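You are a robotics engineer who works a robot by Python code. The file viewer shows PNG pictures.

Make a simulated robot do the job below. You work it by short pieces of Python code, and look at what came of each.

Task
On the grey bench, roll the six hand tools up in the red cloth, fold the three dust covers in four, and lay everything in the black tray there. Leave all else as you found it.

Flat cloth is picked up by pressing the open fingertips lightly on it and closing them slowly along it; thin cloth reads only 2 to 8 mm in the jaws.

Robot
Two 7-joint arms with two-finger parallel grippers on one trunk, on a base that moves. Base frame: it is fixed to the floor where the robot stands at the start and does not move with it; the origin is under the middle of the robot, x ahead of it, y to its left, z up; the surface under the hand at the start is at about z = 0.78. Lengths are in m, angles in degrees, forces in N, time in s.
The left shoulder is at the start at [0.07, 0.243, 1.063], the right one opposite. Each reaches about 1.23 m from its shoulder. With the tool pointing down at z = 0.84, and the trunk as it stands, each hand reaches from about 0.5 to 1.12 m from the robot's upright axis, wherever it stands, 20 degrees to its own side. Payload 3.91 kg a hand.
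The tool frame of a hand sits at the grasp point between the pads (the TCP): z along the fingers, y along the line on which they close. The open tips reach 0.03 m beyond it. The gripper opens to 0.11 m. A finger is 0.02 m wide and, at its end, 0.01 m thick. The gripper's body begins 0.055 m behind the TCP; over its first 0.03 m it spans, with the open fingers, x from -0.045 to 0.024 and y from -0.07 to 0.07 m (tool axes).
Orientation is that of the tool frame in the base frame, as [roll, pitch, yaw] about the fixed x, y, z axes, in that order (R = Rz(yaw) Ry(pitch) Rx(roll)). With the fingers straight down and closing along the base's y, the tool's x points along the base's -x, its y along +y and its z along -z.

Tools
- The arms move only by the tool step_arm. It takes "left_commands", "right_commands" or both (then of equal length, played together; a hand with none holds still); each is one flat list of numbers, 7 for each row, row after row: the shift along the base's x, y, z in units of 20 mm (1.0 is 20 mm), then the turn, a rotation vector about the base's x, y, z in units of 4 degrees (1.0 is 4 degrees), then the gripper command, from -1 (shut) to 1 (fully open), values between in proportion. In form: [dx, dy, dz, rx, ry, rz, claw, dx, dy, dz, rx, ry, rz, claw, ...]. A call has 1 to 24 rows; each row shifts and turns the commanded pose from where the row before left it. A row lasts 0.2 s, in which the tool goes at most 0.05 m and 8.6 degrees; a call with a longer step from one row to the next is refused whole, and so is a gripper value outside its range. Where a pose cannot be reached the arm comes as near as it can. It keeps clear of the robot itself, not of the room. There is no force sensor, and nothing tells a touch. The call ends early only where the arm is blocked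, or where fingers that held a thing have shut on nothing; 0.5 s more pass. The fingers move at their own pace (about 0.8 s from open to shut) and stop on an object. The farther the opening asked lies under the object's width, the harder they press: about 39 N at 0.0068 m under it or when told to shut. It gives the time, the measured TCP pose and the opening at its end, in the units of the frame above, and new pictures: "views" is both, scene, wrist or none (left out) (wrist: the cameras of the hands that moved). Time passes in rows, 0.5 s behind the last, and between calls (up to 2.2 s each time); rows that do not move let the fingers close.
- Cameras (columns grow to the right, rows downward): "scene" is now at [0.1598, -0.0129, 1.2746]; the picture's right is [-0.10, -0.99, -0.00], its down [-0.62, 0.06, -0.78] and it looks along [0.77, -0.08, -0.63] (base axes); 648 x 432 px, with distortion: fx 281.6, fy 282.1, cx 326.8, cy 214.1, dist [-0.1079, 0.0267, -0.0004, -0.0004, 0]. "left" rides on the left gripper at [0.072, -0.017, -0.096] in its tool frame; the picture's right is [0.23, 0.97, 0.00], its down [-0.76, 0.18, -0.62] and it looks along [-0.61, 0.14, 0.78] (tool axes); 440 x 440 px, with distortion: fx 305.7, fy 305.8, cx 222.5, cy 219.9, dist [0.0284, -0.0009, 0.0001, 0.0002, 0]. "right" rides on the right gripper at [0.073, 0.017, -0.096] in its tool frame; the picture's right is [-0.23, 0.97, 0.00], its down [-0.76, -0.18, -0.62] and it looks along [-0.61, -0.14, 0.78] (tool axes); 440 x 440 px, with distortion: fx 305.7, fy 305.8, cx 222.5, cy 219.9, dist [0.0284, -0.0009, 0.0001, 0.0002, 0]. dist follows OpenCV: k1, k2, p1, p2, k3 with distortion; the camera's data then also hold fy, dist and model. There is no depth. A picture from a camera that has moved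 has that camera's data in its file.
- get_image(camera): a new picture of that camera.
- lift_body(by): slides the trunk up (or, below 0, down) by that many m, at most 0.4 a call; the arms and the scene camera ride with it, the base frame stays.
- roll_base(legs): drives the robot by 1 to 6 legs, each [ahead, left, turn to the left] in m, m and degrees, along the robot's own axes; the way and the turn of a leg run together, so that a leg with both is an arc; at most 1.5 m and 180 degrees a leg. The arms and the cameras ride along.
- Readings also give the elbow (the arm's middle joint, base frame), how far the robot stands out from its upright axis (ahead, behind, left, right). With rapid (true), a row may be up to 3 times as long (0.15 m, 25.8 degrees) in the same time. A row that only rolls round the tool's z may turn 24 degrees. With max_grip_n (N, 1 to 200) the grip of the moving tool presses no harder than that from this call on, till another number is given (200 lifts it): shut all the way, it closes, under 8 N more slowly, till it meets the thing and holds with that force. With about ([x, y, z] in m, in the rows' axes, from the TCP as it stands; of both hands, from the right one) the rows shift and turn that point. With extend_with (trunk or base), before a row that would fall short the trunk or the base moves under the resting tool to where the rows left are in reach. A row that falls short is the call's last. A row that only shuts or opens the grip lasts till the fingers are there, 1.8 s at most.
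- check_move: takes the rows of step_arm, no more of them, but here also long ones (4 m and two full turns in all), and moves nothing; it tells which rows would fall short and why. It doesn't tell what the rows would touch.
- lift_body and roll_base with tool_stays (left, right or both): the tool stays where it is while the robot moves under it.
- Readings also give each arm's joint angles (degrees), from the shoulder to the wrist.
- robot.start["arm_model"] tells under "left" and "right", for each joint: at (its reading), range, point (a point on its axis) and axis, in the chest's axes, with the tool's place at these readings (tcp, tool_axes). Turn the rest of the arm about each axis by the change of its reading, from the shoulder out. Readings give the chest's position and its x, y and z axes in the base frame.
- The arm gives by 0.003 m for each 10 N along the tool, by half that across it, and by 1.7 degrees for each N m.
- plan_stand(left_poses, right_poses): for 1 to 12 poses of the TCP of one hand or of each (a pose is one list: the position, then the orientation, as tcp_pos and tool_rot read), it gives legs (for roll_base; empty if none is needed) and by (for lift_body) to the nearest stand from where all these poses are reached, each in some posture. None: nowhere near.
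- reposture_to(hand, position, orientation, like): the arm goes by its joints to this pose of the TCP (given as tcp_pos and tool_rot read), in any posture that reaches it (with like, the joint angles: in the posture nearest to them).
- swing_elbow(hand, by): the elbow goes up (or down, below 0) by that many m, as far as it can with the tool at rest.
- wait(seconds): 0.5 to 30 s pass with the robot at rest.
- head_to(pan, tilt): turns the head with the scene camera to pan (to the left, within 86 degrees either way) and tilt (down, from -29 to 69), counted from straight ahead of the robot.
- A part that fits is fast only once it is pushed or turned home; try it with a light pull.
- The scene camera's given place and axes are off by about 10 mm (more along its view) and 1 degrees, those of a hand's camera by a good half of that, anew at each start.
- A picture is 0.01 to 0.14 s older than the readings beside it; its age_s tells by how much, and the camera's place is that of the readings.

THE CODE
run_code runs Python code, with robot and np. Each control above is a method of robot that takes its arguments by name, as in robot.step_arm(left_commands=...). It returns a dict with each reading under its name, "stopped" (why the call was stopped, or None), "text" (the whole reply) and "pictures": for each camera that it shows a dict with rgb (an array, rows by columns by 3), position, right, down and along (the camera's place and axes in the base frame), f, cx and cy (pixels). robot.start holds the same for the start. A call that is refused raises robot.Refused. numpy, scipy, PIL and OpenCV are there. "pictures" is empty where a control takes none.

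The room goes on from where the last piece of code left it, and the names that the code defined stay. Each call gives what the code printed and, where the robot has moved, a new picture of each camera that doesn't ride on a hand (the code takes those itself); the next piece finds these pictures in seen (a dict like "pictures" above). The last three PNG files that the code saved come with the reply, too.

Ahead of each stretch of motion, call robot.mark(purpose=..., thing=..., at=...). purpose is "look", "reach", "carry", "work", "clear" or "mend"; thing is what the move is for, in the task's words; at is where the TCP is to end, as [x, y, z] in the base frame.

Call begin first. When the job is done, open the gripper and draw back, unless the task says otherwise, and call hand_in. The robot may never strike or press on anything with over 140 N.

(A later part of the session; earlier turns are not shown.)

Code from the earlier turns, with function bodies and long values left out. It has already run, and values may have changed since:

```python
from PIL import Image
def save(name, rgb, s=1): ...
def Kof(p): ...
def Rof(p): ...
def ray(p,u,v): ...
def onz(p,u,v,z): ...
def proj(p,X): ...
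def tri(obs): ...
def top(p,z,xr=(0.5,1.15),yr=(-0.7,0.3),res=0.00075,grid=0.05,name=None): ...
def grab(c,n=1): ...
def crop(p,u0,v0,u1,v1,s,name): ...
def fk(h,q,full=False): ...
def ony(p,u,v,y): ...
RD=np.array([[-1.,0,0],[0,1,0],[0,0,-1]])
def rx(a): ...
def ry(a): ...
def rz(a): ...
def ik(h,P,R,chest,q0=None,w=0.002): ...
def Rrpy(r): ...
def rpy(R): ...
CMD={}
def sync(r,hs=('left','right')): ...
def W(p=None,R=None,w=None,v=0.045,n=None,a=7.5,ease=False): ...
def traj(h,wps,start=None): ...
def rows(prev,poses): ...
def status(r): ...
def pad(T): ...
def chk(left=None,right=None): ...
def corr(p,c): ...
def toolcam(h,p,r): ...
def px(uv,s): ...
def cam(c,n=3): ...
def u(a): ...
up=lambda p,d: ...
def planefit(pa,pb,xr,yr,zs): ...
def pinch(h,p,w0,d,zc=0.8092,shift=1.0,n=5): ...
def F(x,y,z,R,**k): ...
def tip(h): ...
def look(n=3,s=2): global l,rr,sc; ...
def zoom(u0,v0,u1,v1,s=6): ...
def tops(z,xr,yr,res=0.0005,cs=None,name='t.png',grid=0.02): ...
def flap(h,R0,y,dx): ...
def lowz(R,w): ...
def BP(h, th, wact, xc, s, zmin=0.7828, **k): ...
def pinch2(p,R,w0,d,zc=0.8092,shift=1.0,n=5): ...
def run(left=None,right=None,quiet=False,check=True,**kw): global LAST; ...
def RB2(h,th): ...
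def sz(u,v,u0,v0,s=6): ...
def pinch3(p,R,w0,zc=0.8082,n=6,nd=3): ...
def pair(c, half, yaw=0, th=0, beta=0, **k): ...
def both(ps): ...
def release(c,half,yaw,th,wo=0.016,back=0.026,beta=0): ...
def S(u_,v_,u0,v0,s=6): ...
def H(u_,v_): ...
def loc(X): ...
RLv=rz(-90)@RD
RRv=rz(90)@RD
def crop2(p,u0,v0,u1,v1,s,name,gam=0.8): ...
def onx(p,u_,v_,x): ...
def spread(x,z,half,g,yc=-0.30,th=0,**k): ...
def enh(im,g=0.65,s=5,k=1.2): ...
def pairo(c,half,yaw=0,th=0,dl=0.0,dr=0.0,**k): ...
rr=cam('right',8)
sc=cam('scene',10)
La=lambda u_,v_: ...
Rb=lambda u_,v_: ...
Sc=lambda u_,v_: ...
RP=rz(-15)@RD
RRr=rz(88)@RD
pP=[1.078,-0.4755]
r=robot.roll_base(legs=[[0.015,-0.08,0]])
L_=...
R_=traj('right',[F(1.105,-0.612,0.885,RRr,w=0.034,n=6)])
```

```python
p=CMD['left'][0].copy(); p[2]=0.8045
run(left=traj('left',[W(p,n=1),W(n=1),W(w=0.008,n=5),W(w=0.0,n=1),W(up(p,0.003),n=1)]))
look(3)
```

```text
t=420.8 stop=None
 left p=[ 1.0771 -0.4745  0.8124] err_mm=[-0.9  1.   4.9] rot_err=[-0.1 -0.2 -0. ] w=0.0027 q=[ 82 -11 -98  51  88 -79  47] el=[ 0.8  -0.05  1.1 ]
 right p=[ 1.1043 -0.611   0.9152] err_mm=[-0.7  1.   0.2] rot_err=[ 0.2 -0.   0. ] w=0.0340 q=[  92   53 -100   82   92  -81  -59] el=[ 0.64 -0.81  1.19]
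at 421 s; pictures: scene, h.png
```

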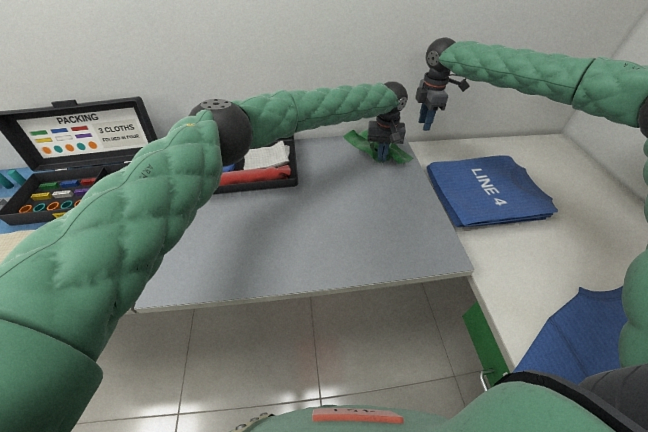

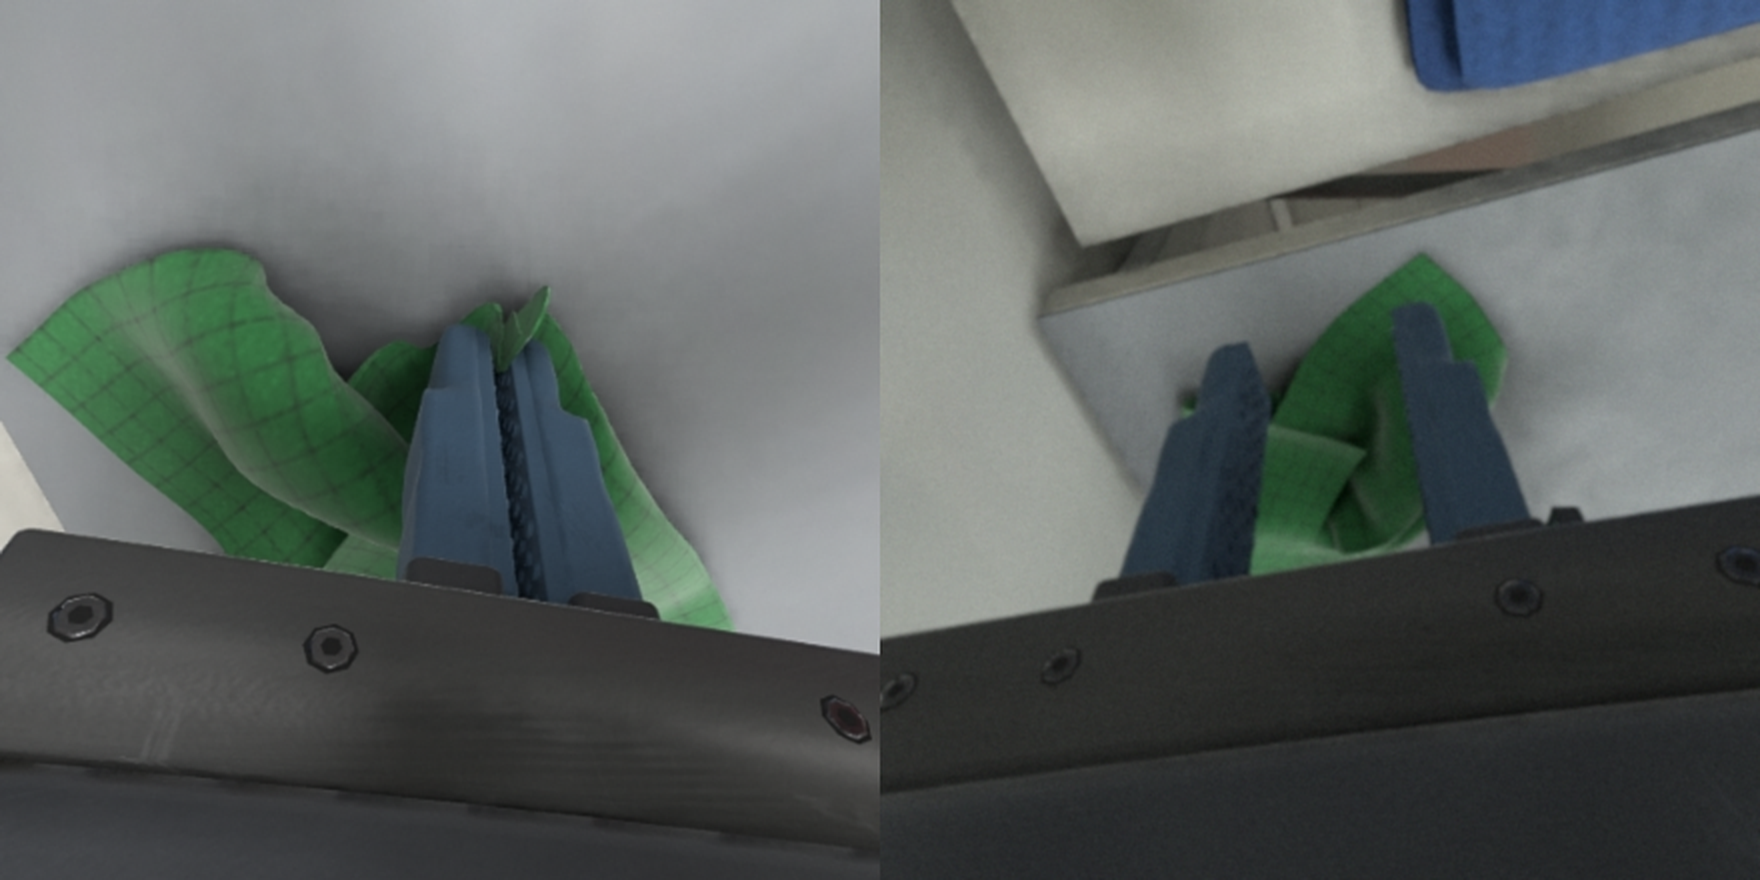

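```python
L_=traj('left',[F(1.075,-0.472,0.80,RP,n=2),F(1.06,-0.425,0.815,rz(-65)@RD,n=7)])
R_=traj('right',[W(n=2),F(1.085,-0.585,0.865,RRr,w=0.05,n=7)])
run(left=L_,right=R_)
look(4); top(rr,0.783,(1.0,1.16),(-0.62,-0.46),res=0.0002,grid=0.02,name='t.png');
```

```text
t=423.2 stop=None
 left p=[ 1.0591 -0.4234  0.8461] err_mm=[-0.9  1.6  1.1] rot_err=[-0.  -0.2  0.1] w=0.0024 q=[ 85  -3 -98  64  88 -80   2] el=[0.82 0.02 1.13]
 right p=[ 1.084  -0.5835  0.8953] err_mm=[-1.   1.5  0.3] rot_err=[-0.2 -0.1  0.1] w=0.0510 q=[  91   53 -100   86   90  -80  -55] el=[ 0.64 -0.82  1.18]
at 423 s; pictures: scene, h.png, t.png
```

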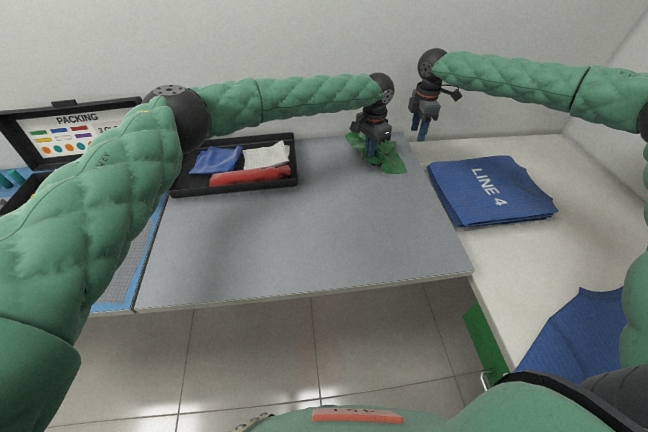

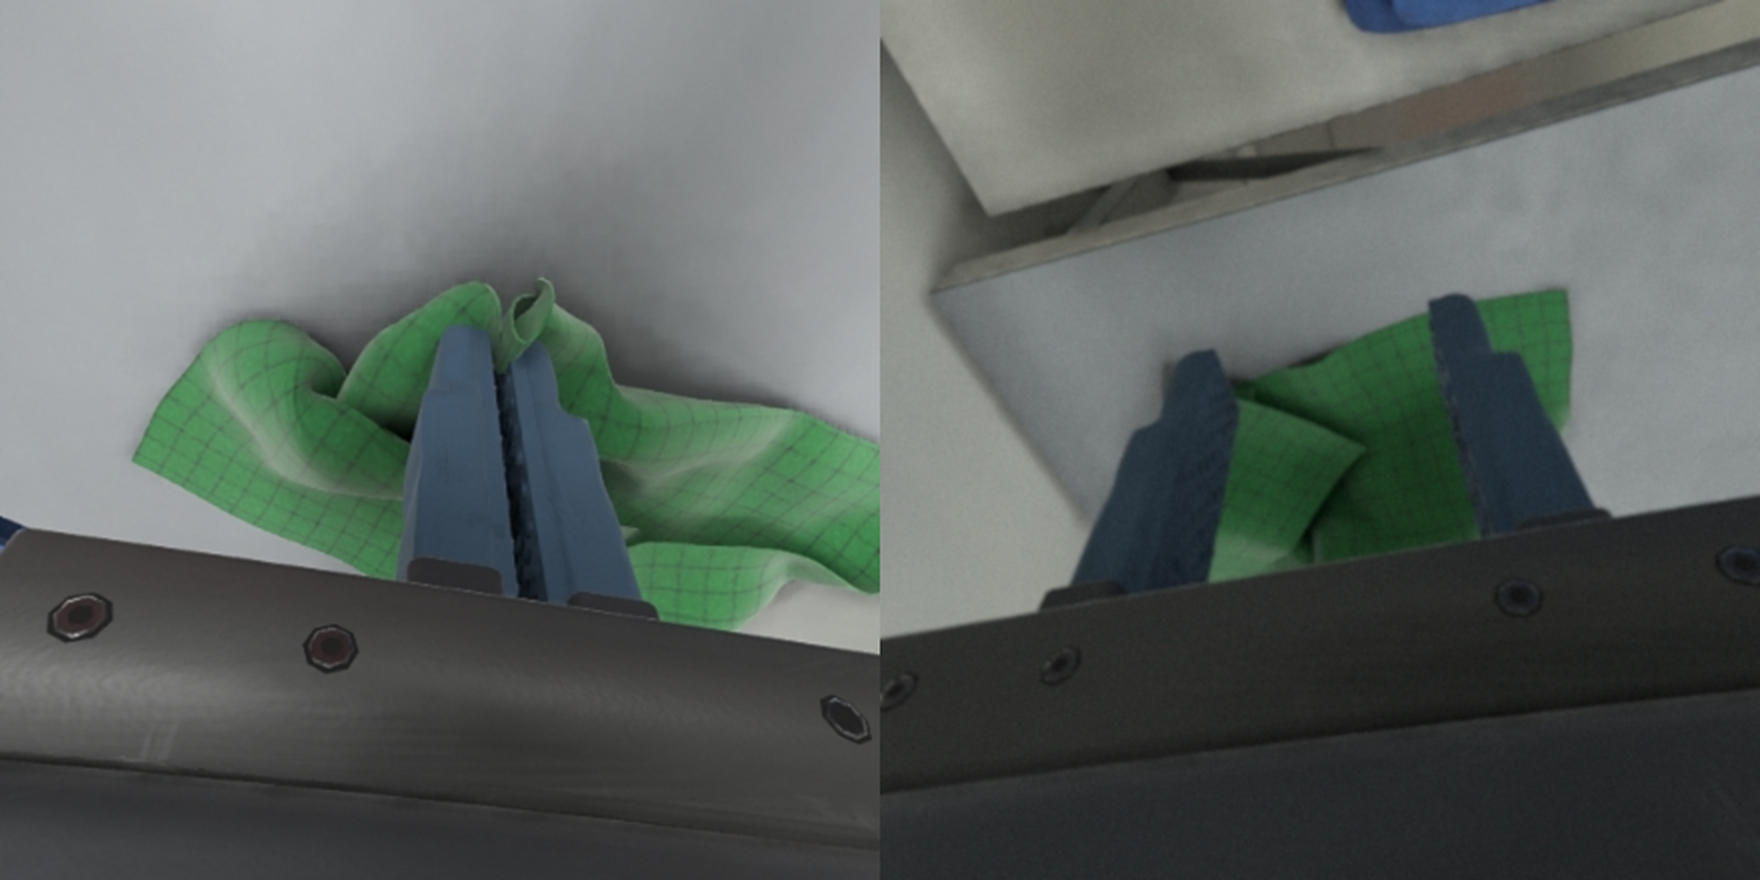

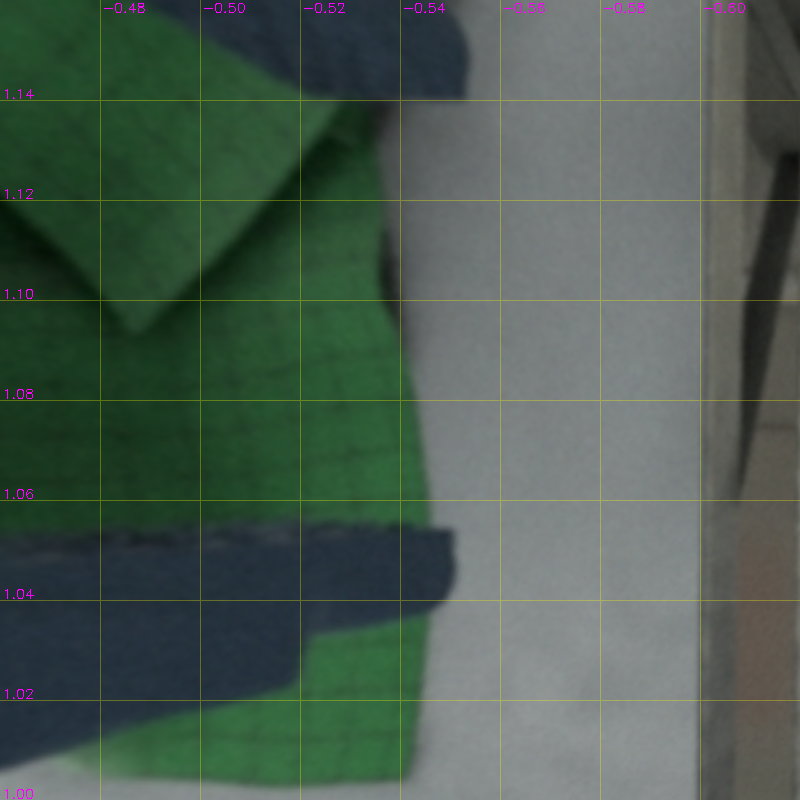

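```python
print(tri([H(133,460),H(1565,289)]))
RRr=rz(46)@RD; pR=[1.0245,-0.5255]
R_=traj('right',[F(1.022,-0.54,0.825,RRr,w=0.031,n=6)]+pinch3(pR,RRr,0.031,zc=0.8055,n=5,nd=2)[:-1])
L_=traj('left',[F(1.062,-0.418,0.817,rz(-70)@RD,n=4)])
run(left=L_,right=R_)
look(3)
```

```text
(array([ 1.00374836, -0.54066856,  0.78151434]), [np.float64(0.00028816903777492204), np.float64(0.0002881690377749113)])
t=431.9 stop=None
 left p=[ 1.061  -0.4164  0.848 ] err_mm=[-1.   1.6  1. ] rot_err=[ 0.2 -0.   0.1] w=0.0024 q=[ 85  -2 -98  64  88 -80  -4] el=[0.82 0.02 1.13]
 right p=[ 1.0235 -0.523   0.8118] err_mm=[-1.   2.5  6.3] rot_err=[ 0.  -0.1 -0.1] w=0.0000 q=[  87   54 -104   95   86  -74   -3] el=[ 0.64 -0.82  1.15]
at 432 s; pictures: scene, h.png
```

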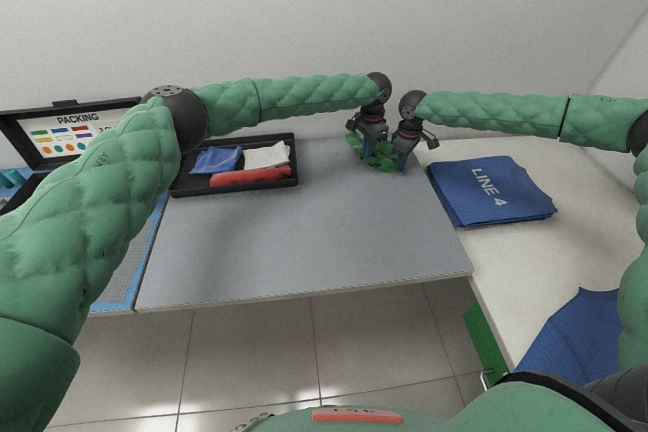

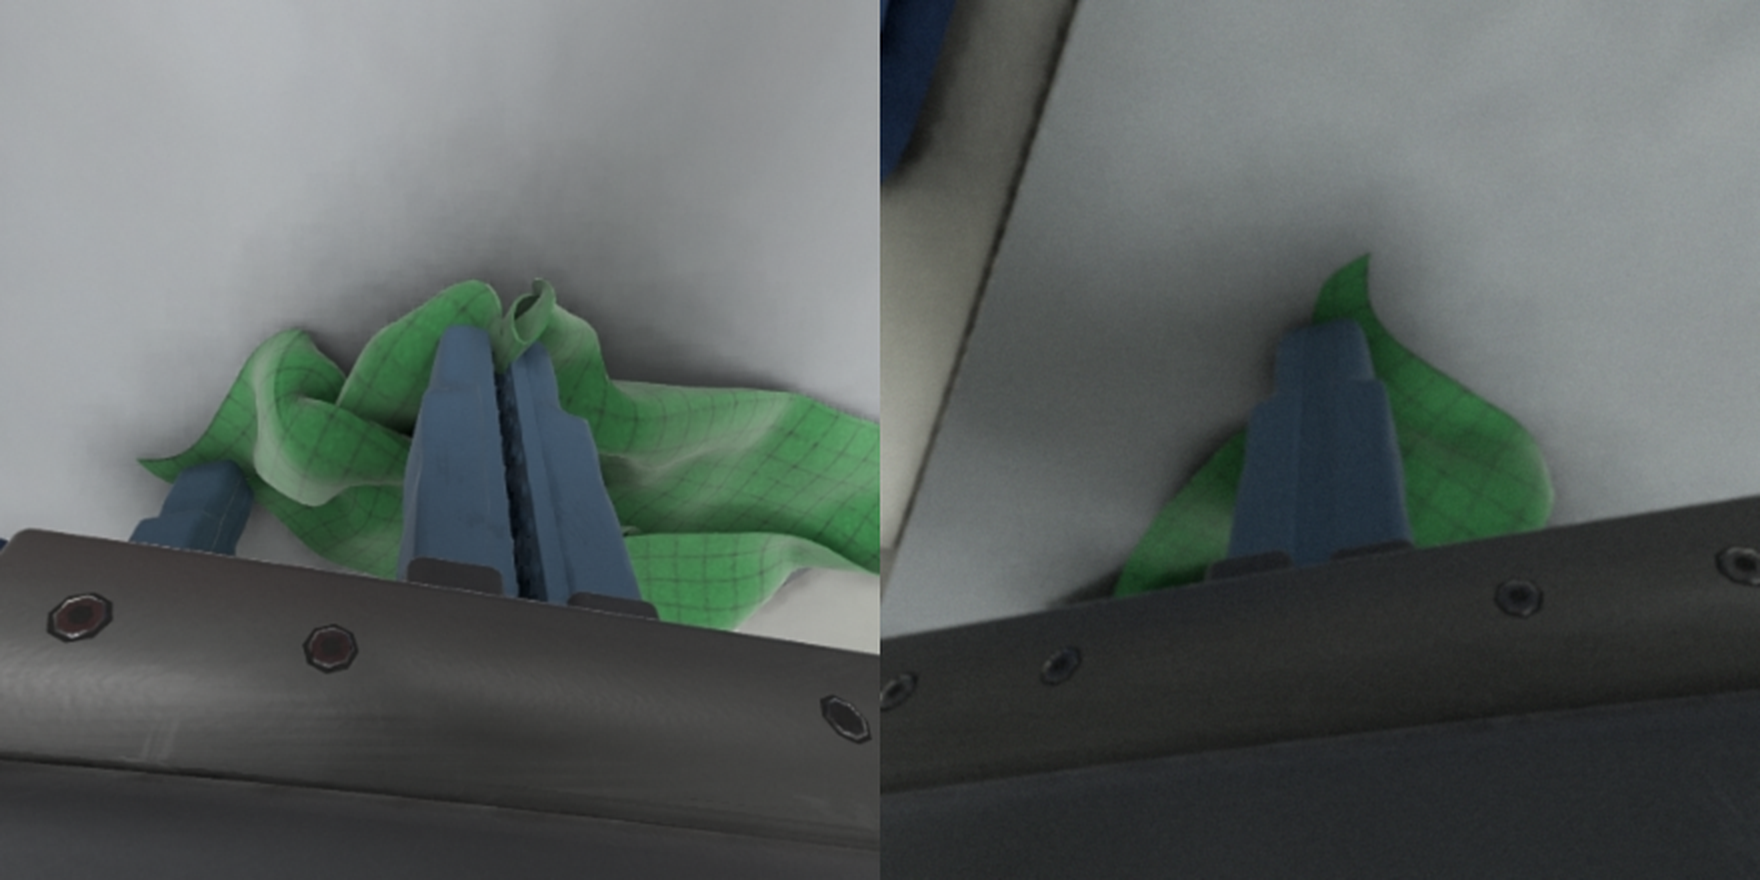

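```python
robot.mark(purpose='mend',thing='green dust cover',at=[1.02,-0.528,0.81])
run(right=traj('right',[W(up(CMD['right'][0],0.018),n=1),F(1.019,-0.532,0.812,RRr,w=0.07,n=3)]))
look(4); top(rr,0.783,(0.97,1.09),(-0.58,-0.46),res=0.00015,grid=0.01,name='t.png');
```

```text
t=433.1 stop=None
 left p=[ 1.061  -0.4166  0.8479] err_mm=[-1.   1.4  0.9] rot_err=[0.2 0.1 0.1] w=0.0024 q=[ 85  -2 -98  64  88 -80  -3] el=[0.82 0.02 1.13]
 right p=[ 1.0175 -0.5303  0.843 ] err_mm=[-1.5  1.7  1. ] rot_err=[-0.4  0.1 -0.1] w=0.0702 q=[  88   55 -102   97   86  -76   -3] el=[ 0.62 -0.83  1.16]
at 433 s; pictures: scene, h.png, t.png
```

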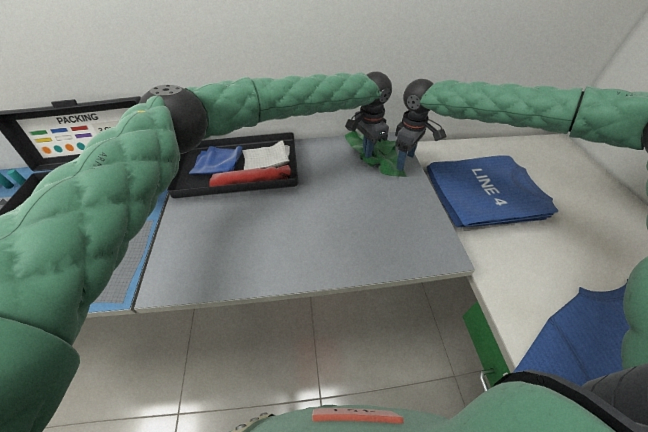

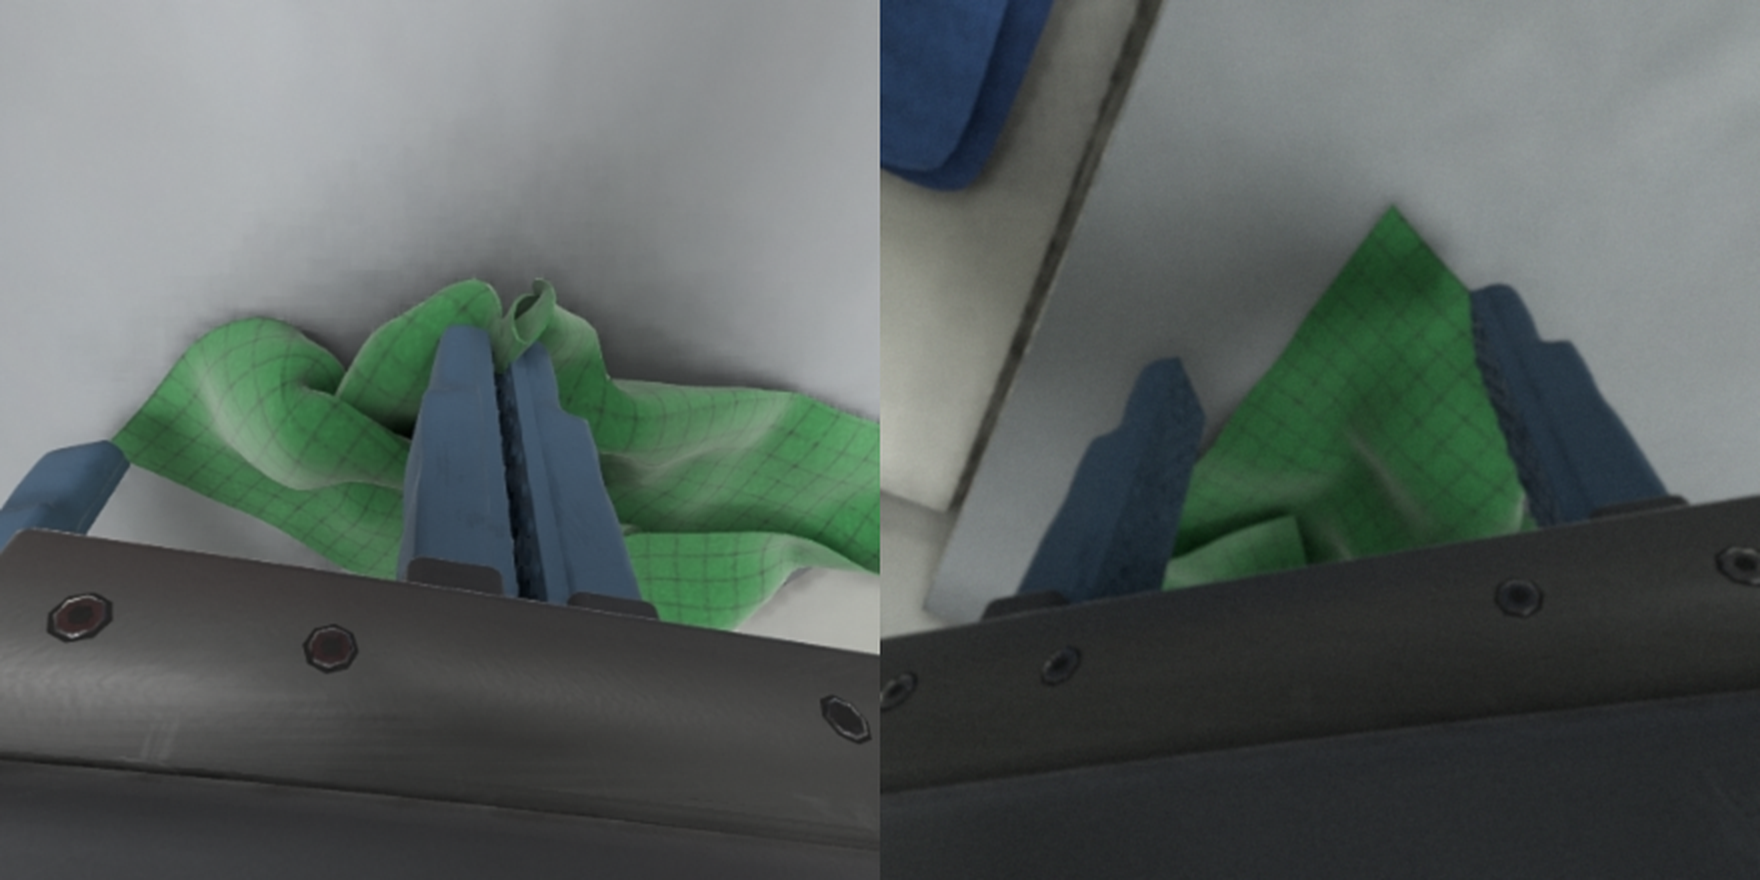

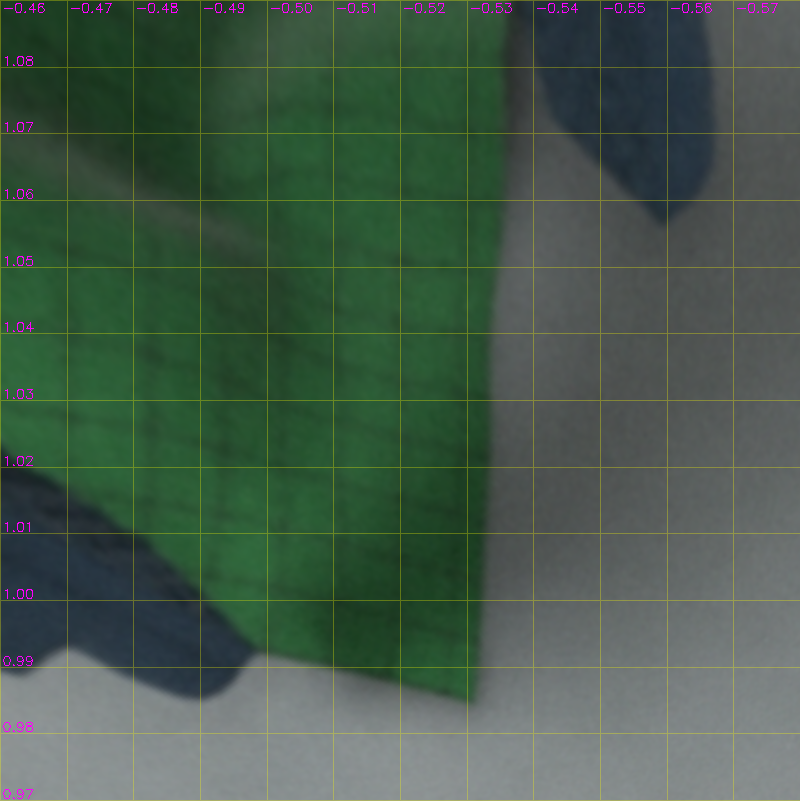

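```python
RRr=rz(39)@RD; p=np.array([1.0055,-0.5175,0.807])
run(right=traj('right',[W(up(p,0.024),RRr,0.072,n=2),W(up(p,0.007),n=2),W(p,n=1),W(n=1),W(w=0.008,n=5),W(w=0,n=1),W(n=1)]))
look(3)
```

```text
t=441.6 stop=None
 left p=[ 1.061  -0.4164  0.8479] err_mm=[-1.   1.6  0.9] rot_err=[ 0.2 -0.   0.1] w=0.0024 q=[ 85  -2 -98  64  88 -81  -3] el=[0.82 0.02 1.13]
 right p=[ 1.0035 -0.5149  0.8106] err_mm=[-2.   2.6  3.6] rot_err=[-0.1  0.2  0.1] w=0.0024 q=[  87   54 -104   98   85  -74    6] el=[ 0.63 -0.82  1.15]
at 442 s; pictures: scene, h.png
```

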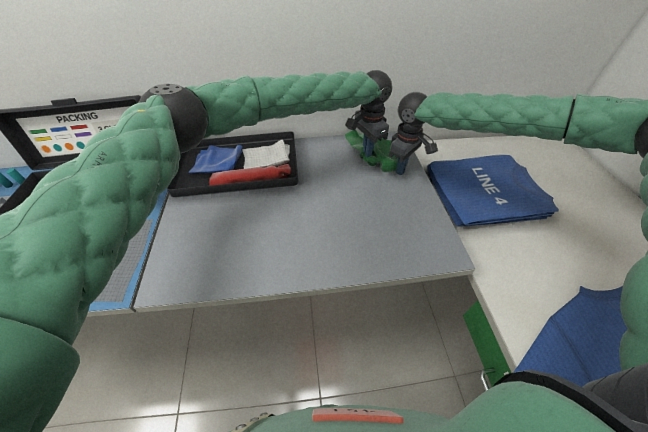

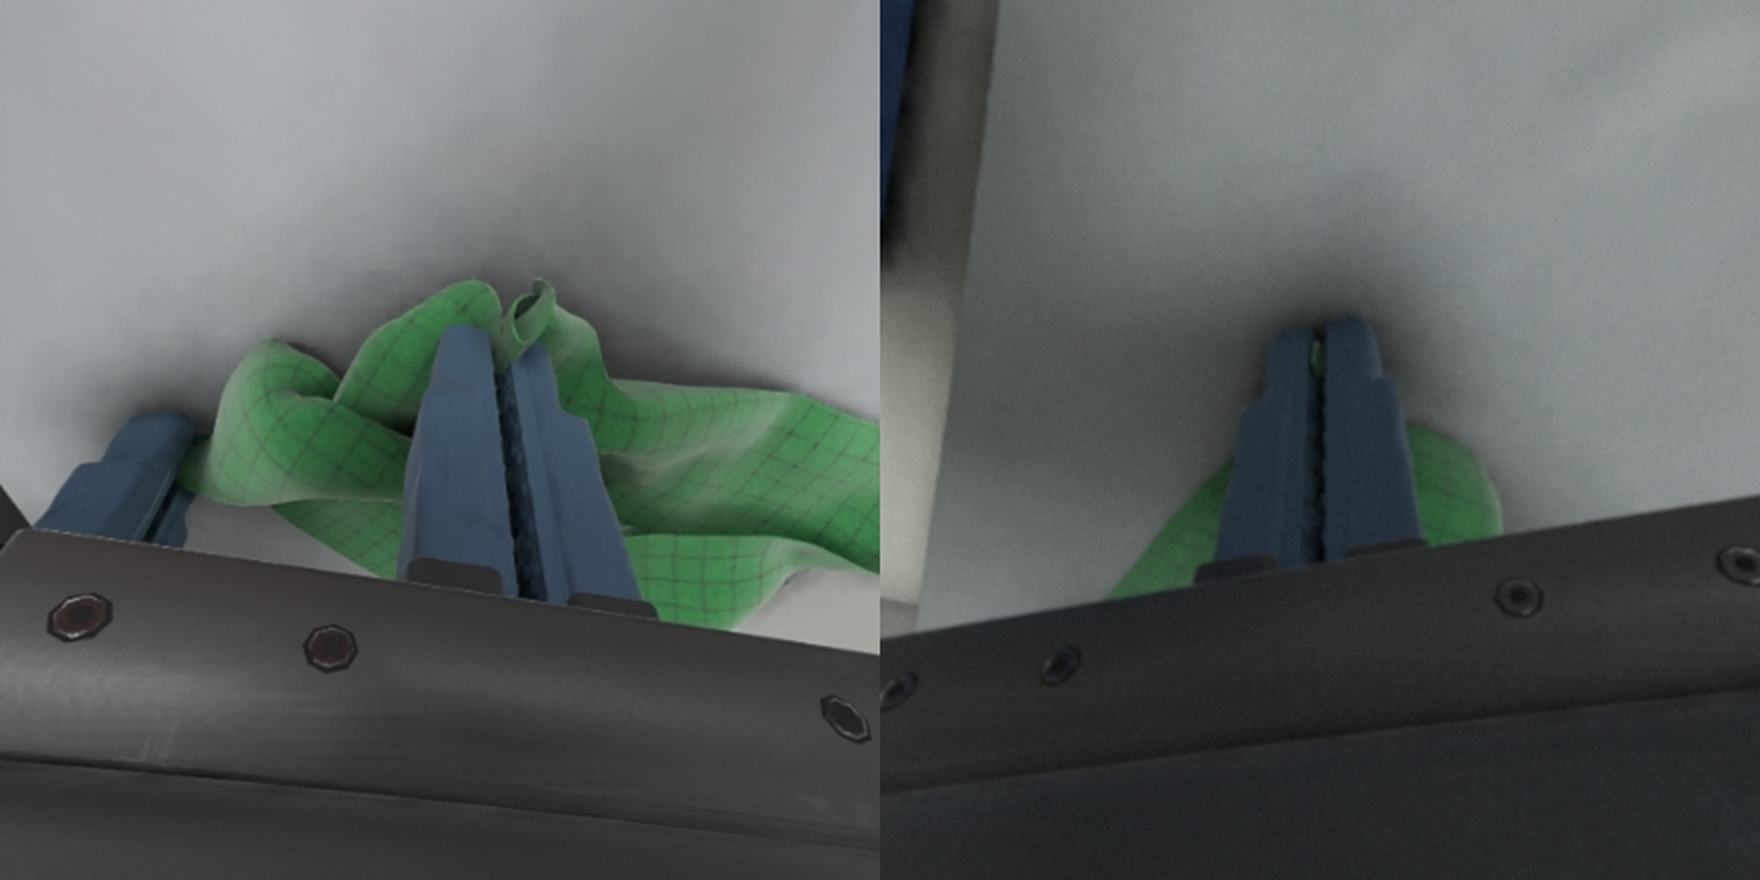

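```python
robot.mark(purpose='work',thing='green dust cover',at=[0.92,-0.2,1.10])
L_=traj('left',[F(1.055,-0.41,0.84,rz(-75)@RD,n=2),F(1.02,-0.36,0.93,RLv,n=4),F(0.96,-0.28,1.04,RLv,n=5),F(0.93,-0.235,1.08,RLv,n=3)])
R_=traj('right',[F(1.005,-0.517,0.81,rz(45)@RD,n=2),F(0.995,-0.495,0.92,rz(70)@RD,n=4),F(0.96,-0.44,1.04,RRv,n=5),F(0.93,-0.405,1.08,RRv,n=3)])
run(left=L_,right=R_)
robot.wait(seconds=1.0)
look(2); sc=cam('scene',4); crop2(sc,290,65,420,205,8,'c.png',gam=0.6)
```

```text
t=444.9 stop=None
 left p=[ 0.9287 -0.2333  1.111 ] err_mm=[-1.3  1.7  1. ] rot_err=[-0.3 -0.1  0. ] w=0.0024 q=[100  22 -88 101 100 -93 -10] el=[0.79 0.25 1.27]
 right p=[ 0.9284 -0.4032  1.1114] err_mm=[-1.6  1.8  1.4] rot_err=[-0.1 -0.2 -0.1] w=0.0024 q=[105  53 -94 112 101 -94 -30] el=[ 0.63 -0.81  1.27]
at 447 s; pictures: scene, h.png, c.png
```

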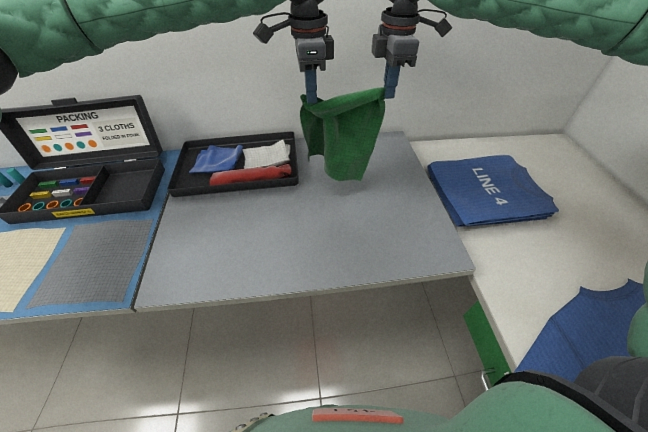

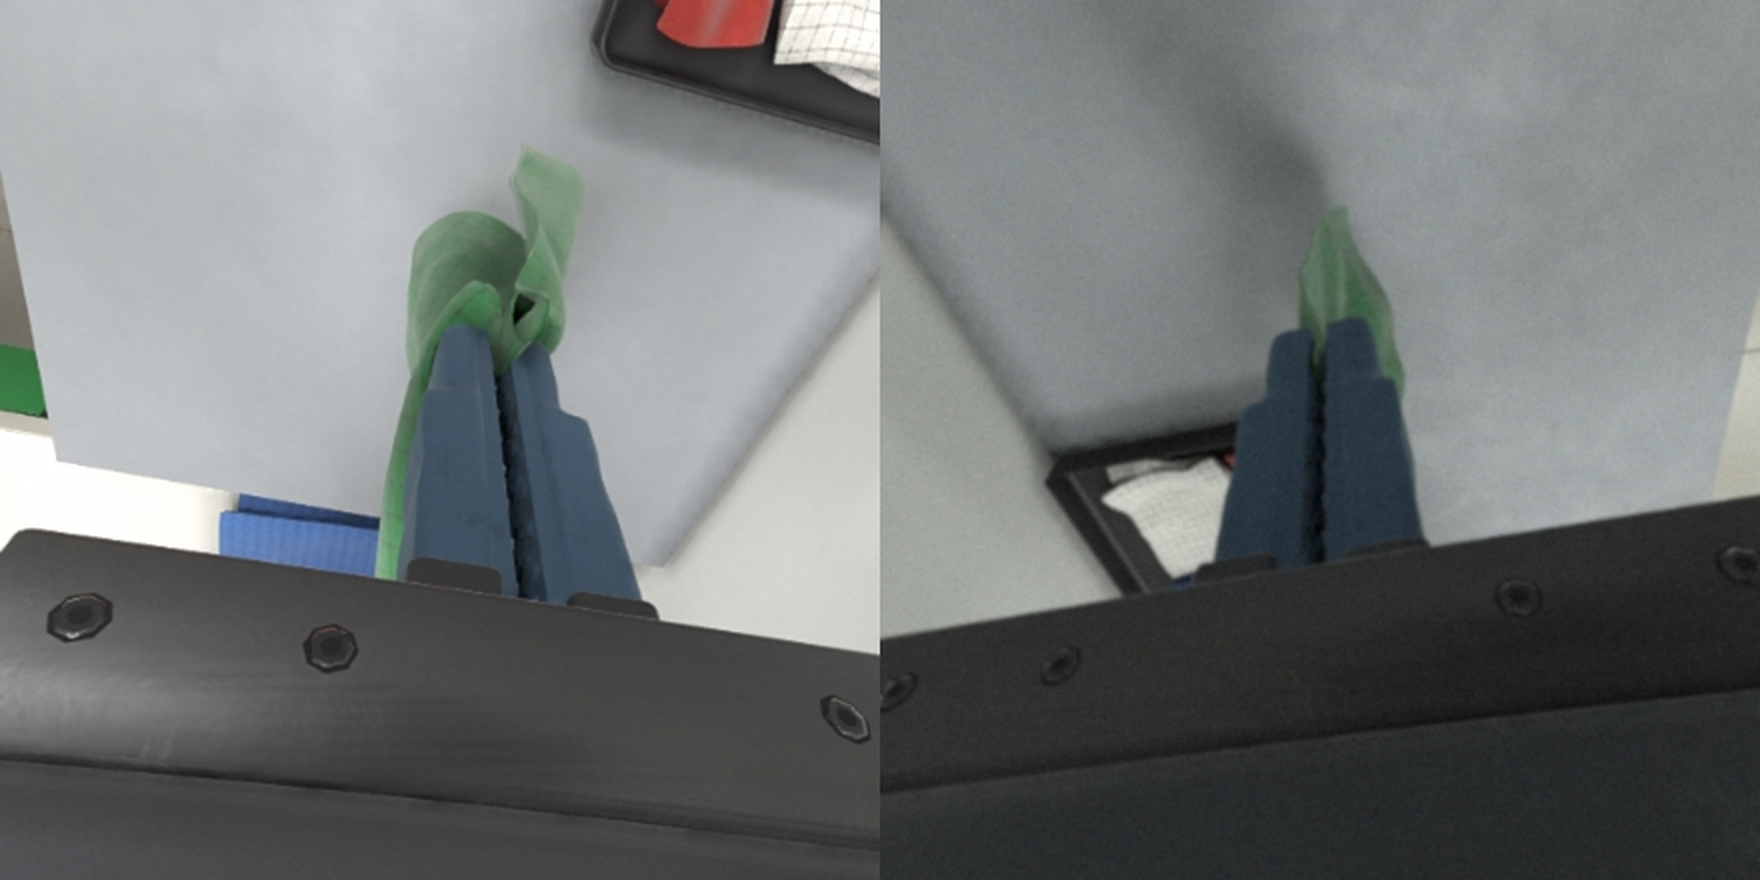

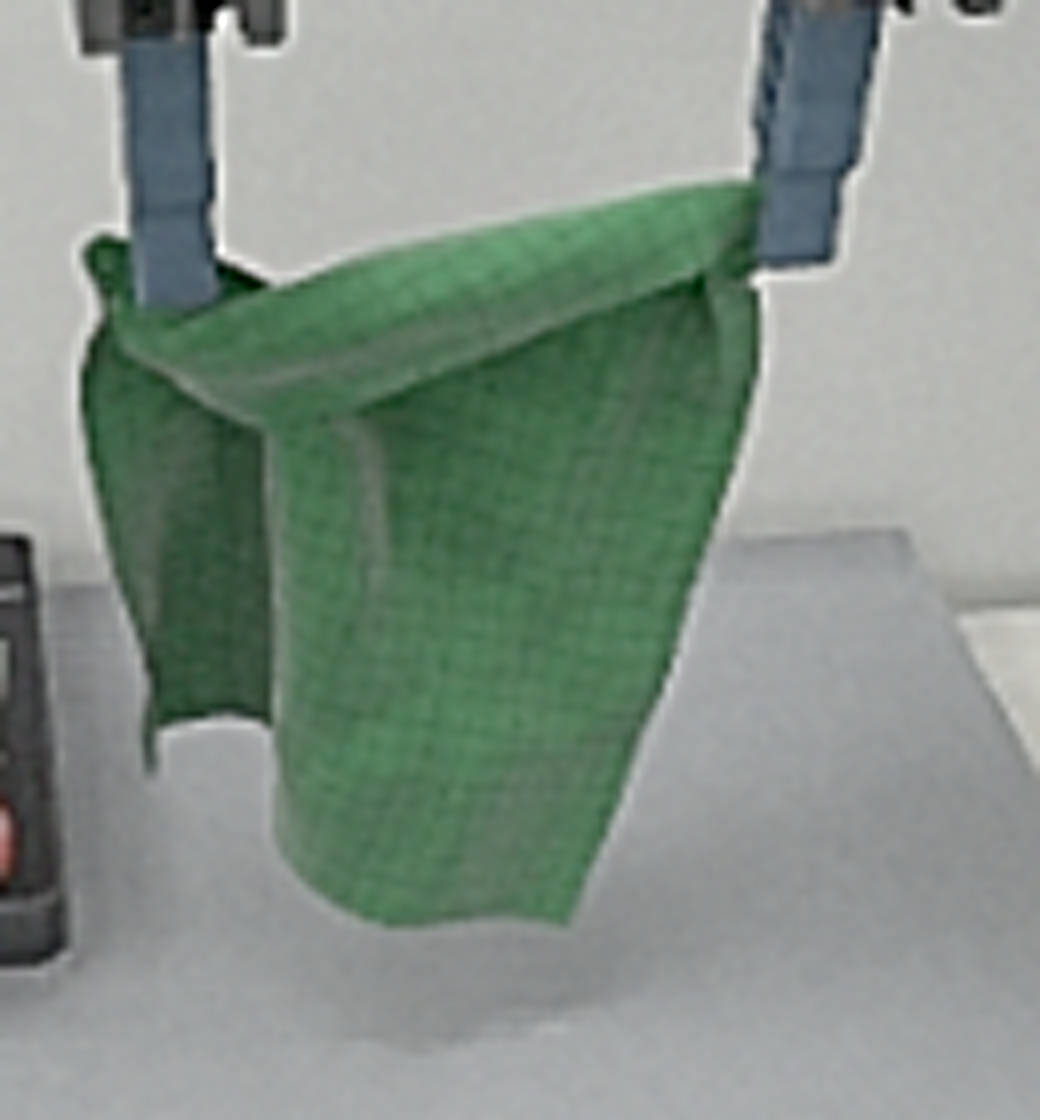

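```python
import inspect
print(tip('left'),tip('right'))
look(1)
```

```text
[ 0.93  -0.235  1.08 ] [ 0.93  -0.405  1.08 ]
at 447 s; pictures: h.png
```

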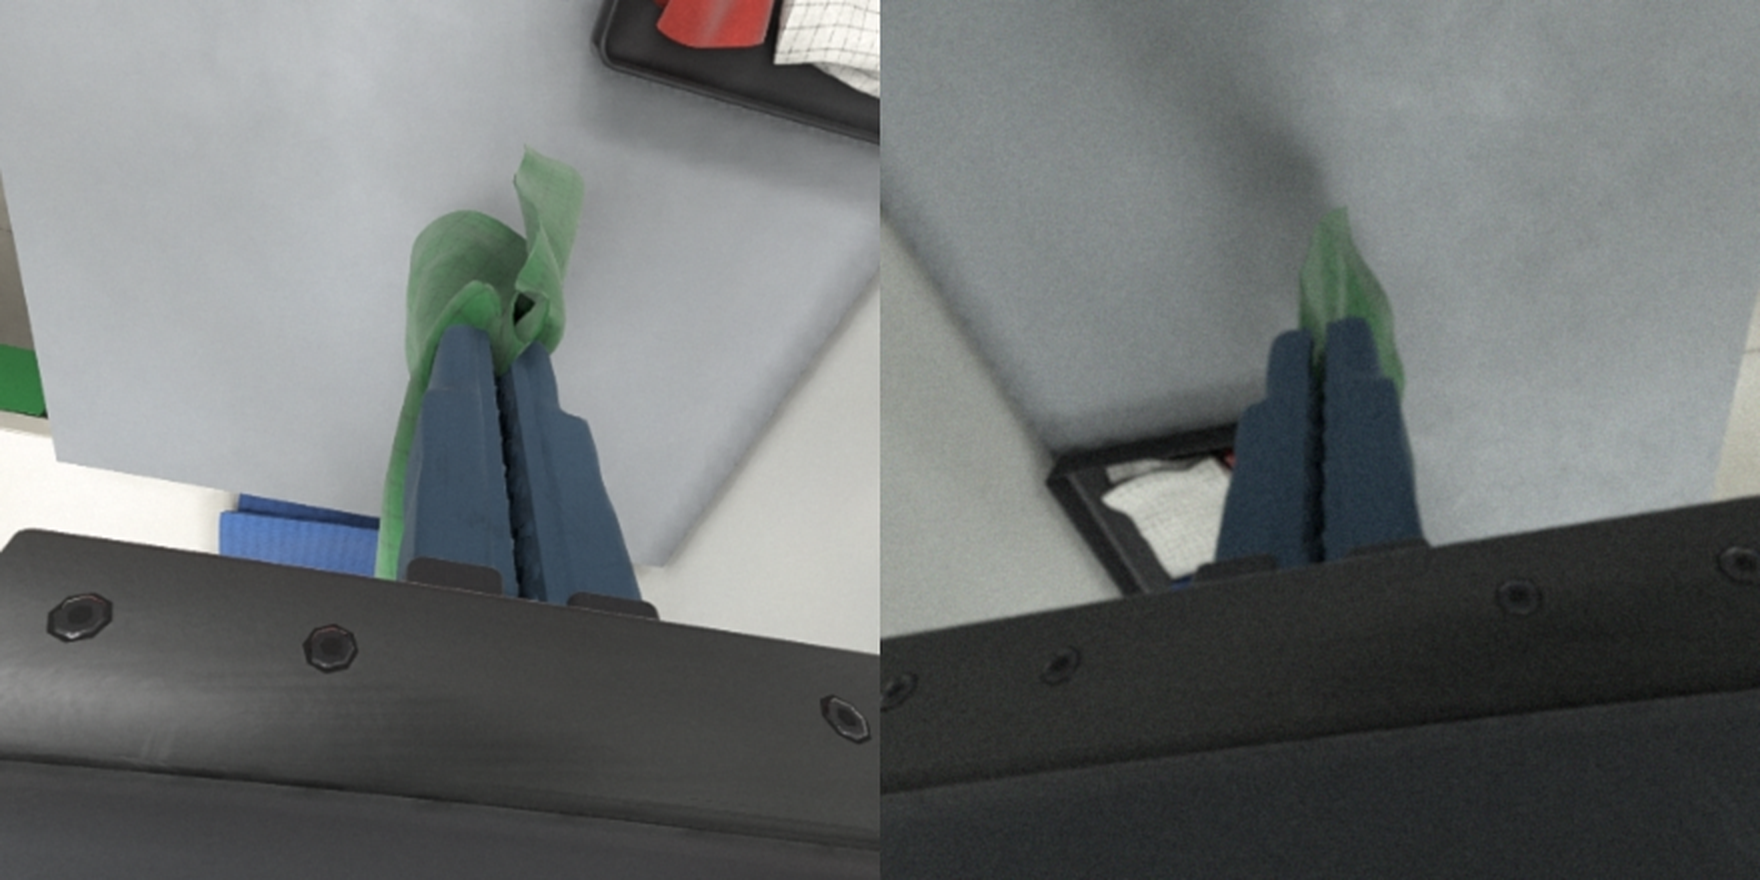

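```python
Image.fromarray(sc['rgb']).resize((1296,864),Image.LANCZOS).save('s.png')
a=proj(sc,np.array([0.93,-0.32,0.95])); print(a)
crop2(sc,300,90,460,250,6,'c.png',0.8)
```

```text
[[347.96744941 146.50359563]]
at 447 s; pictures: s.png, c.png
```

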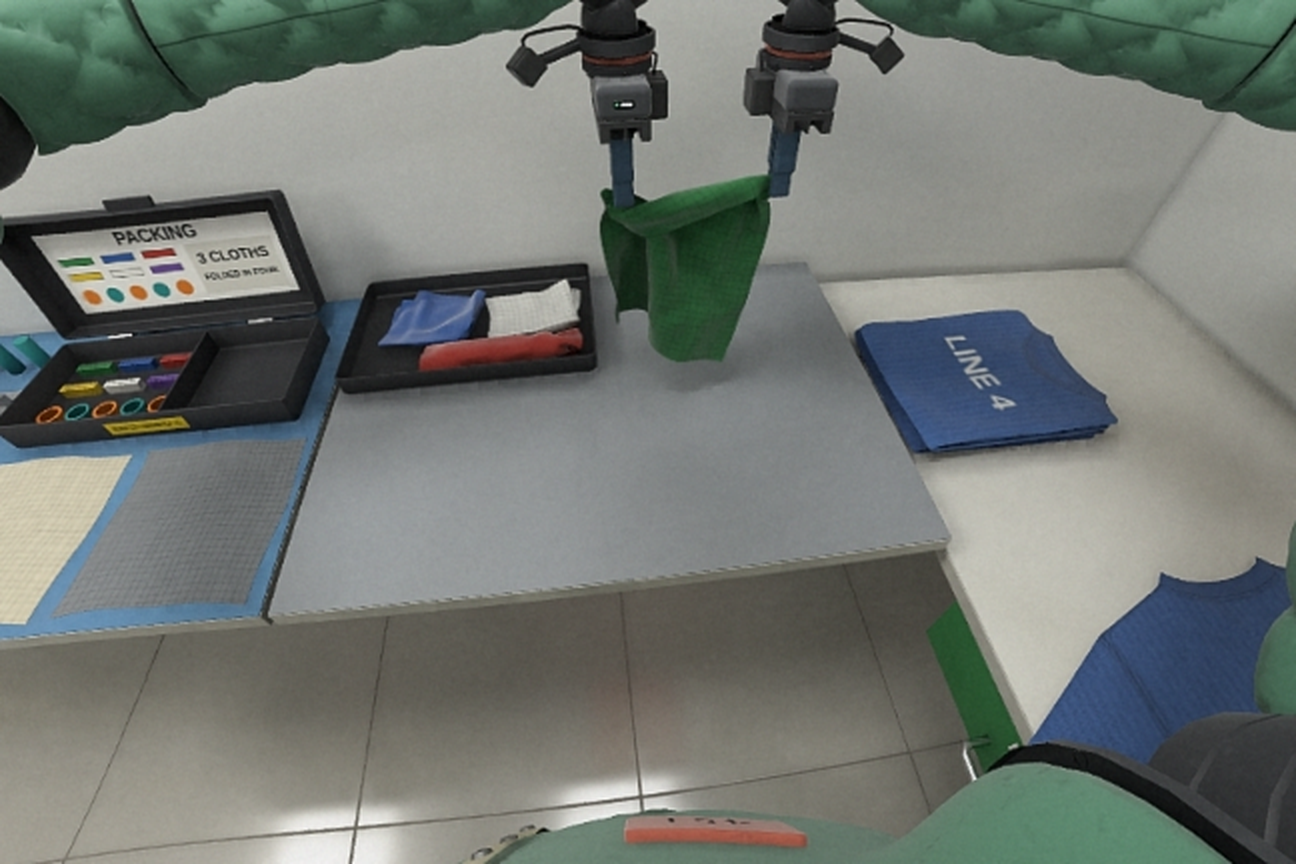

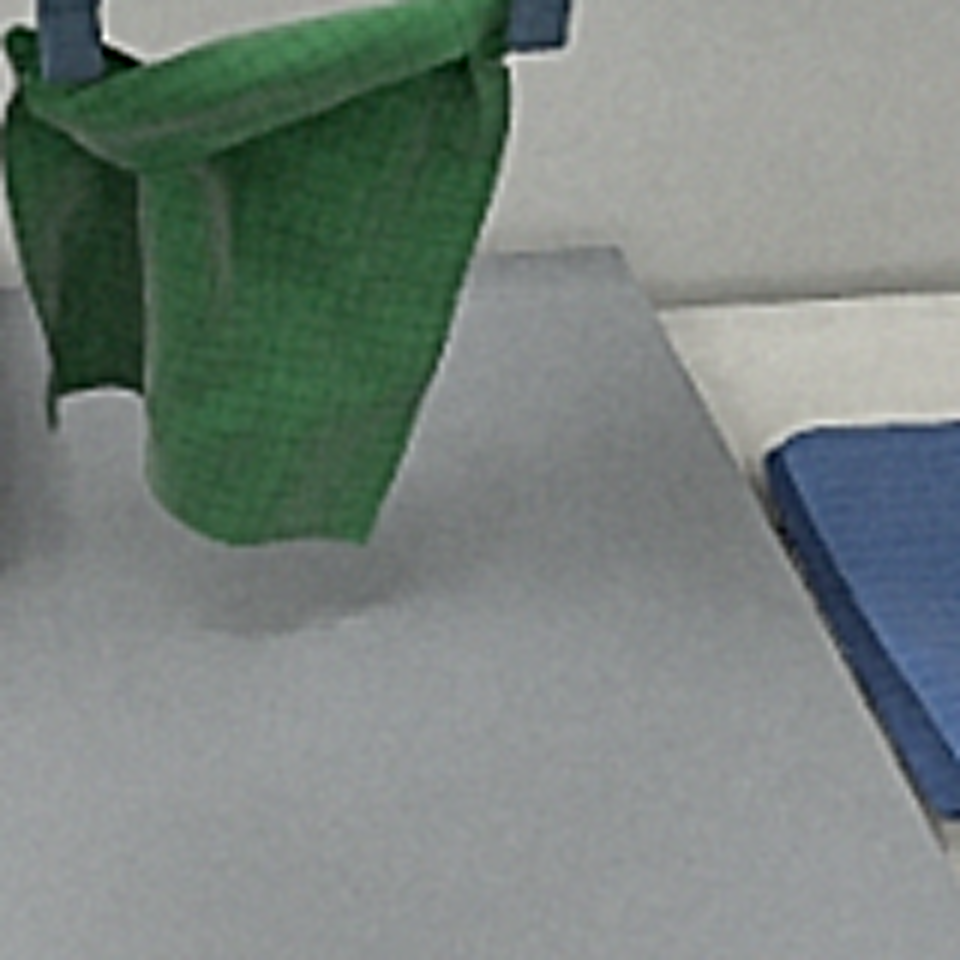

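```python
robot.mark(purpose='work',thing='green dust cover',at=[0.95,-0.20,1.10])
run(left=traj('left',[F(0.95,-0.205,1.07,rz(-45)@RD,n=7)]),right=traj('right',[F(0.95,-0.41,1.07,rz(75)@RD,n=7)]))
look(1)
crop2(sc,280,70,440,230,6,'c.png',0.8)
```

```text
t=449.1 stop=None
 left p=[ 0.9493 -0.2047  1.1008] err_mm=[-0.7  0.3  0.8] rot_err=[-0.   0.1  0. ] w=0.0027 q=[102  24 -92 100 101 -91  31] el=[0.78 0.27 1.28]
 right p=[ 0.9486 -0.4078  1.1008] err_mm=[-1.4  2.2  0.8] rot_err=[0.1 0.1 0.2] w=0.0024 q=[105  52 -96 109 100 -92 -18] el=[ 0.64 -0.81  1.27]
at 450 s; pictures: scene, h.png, c.png
```

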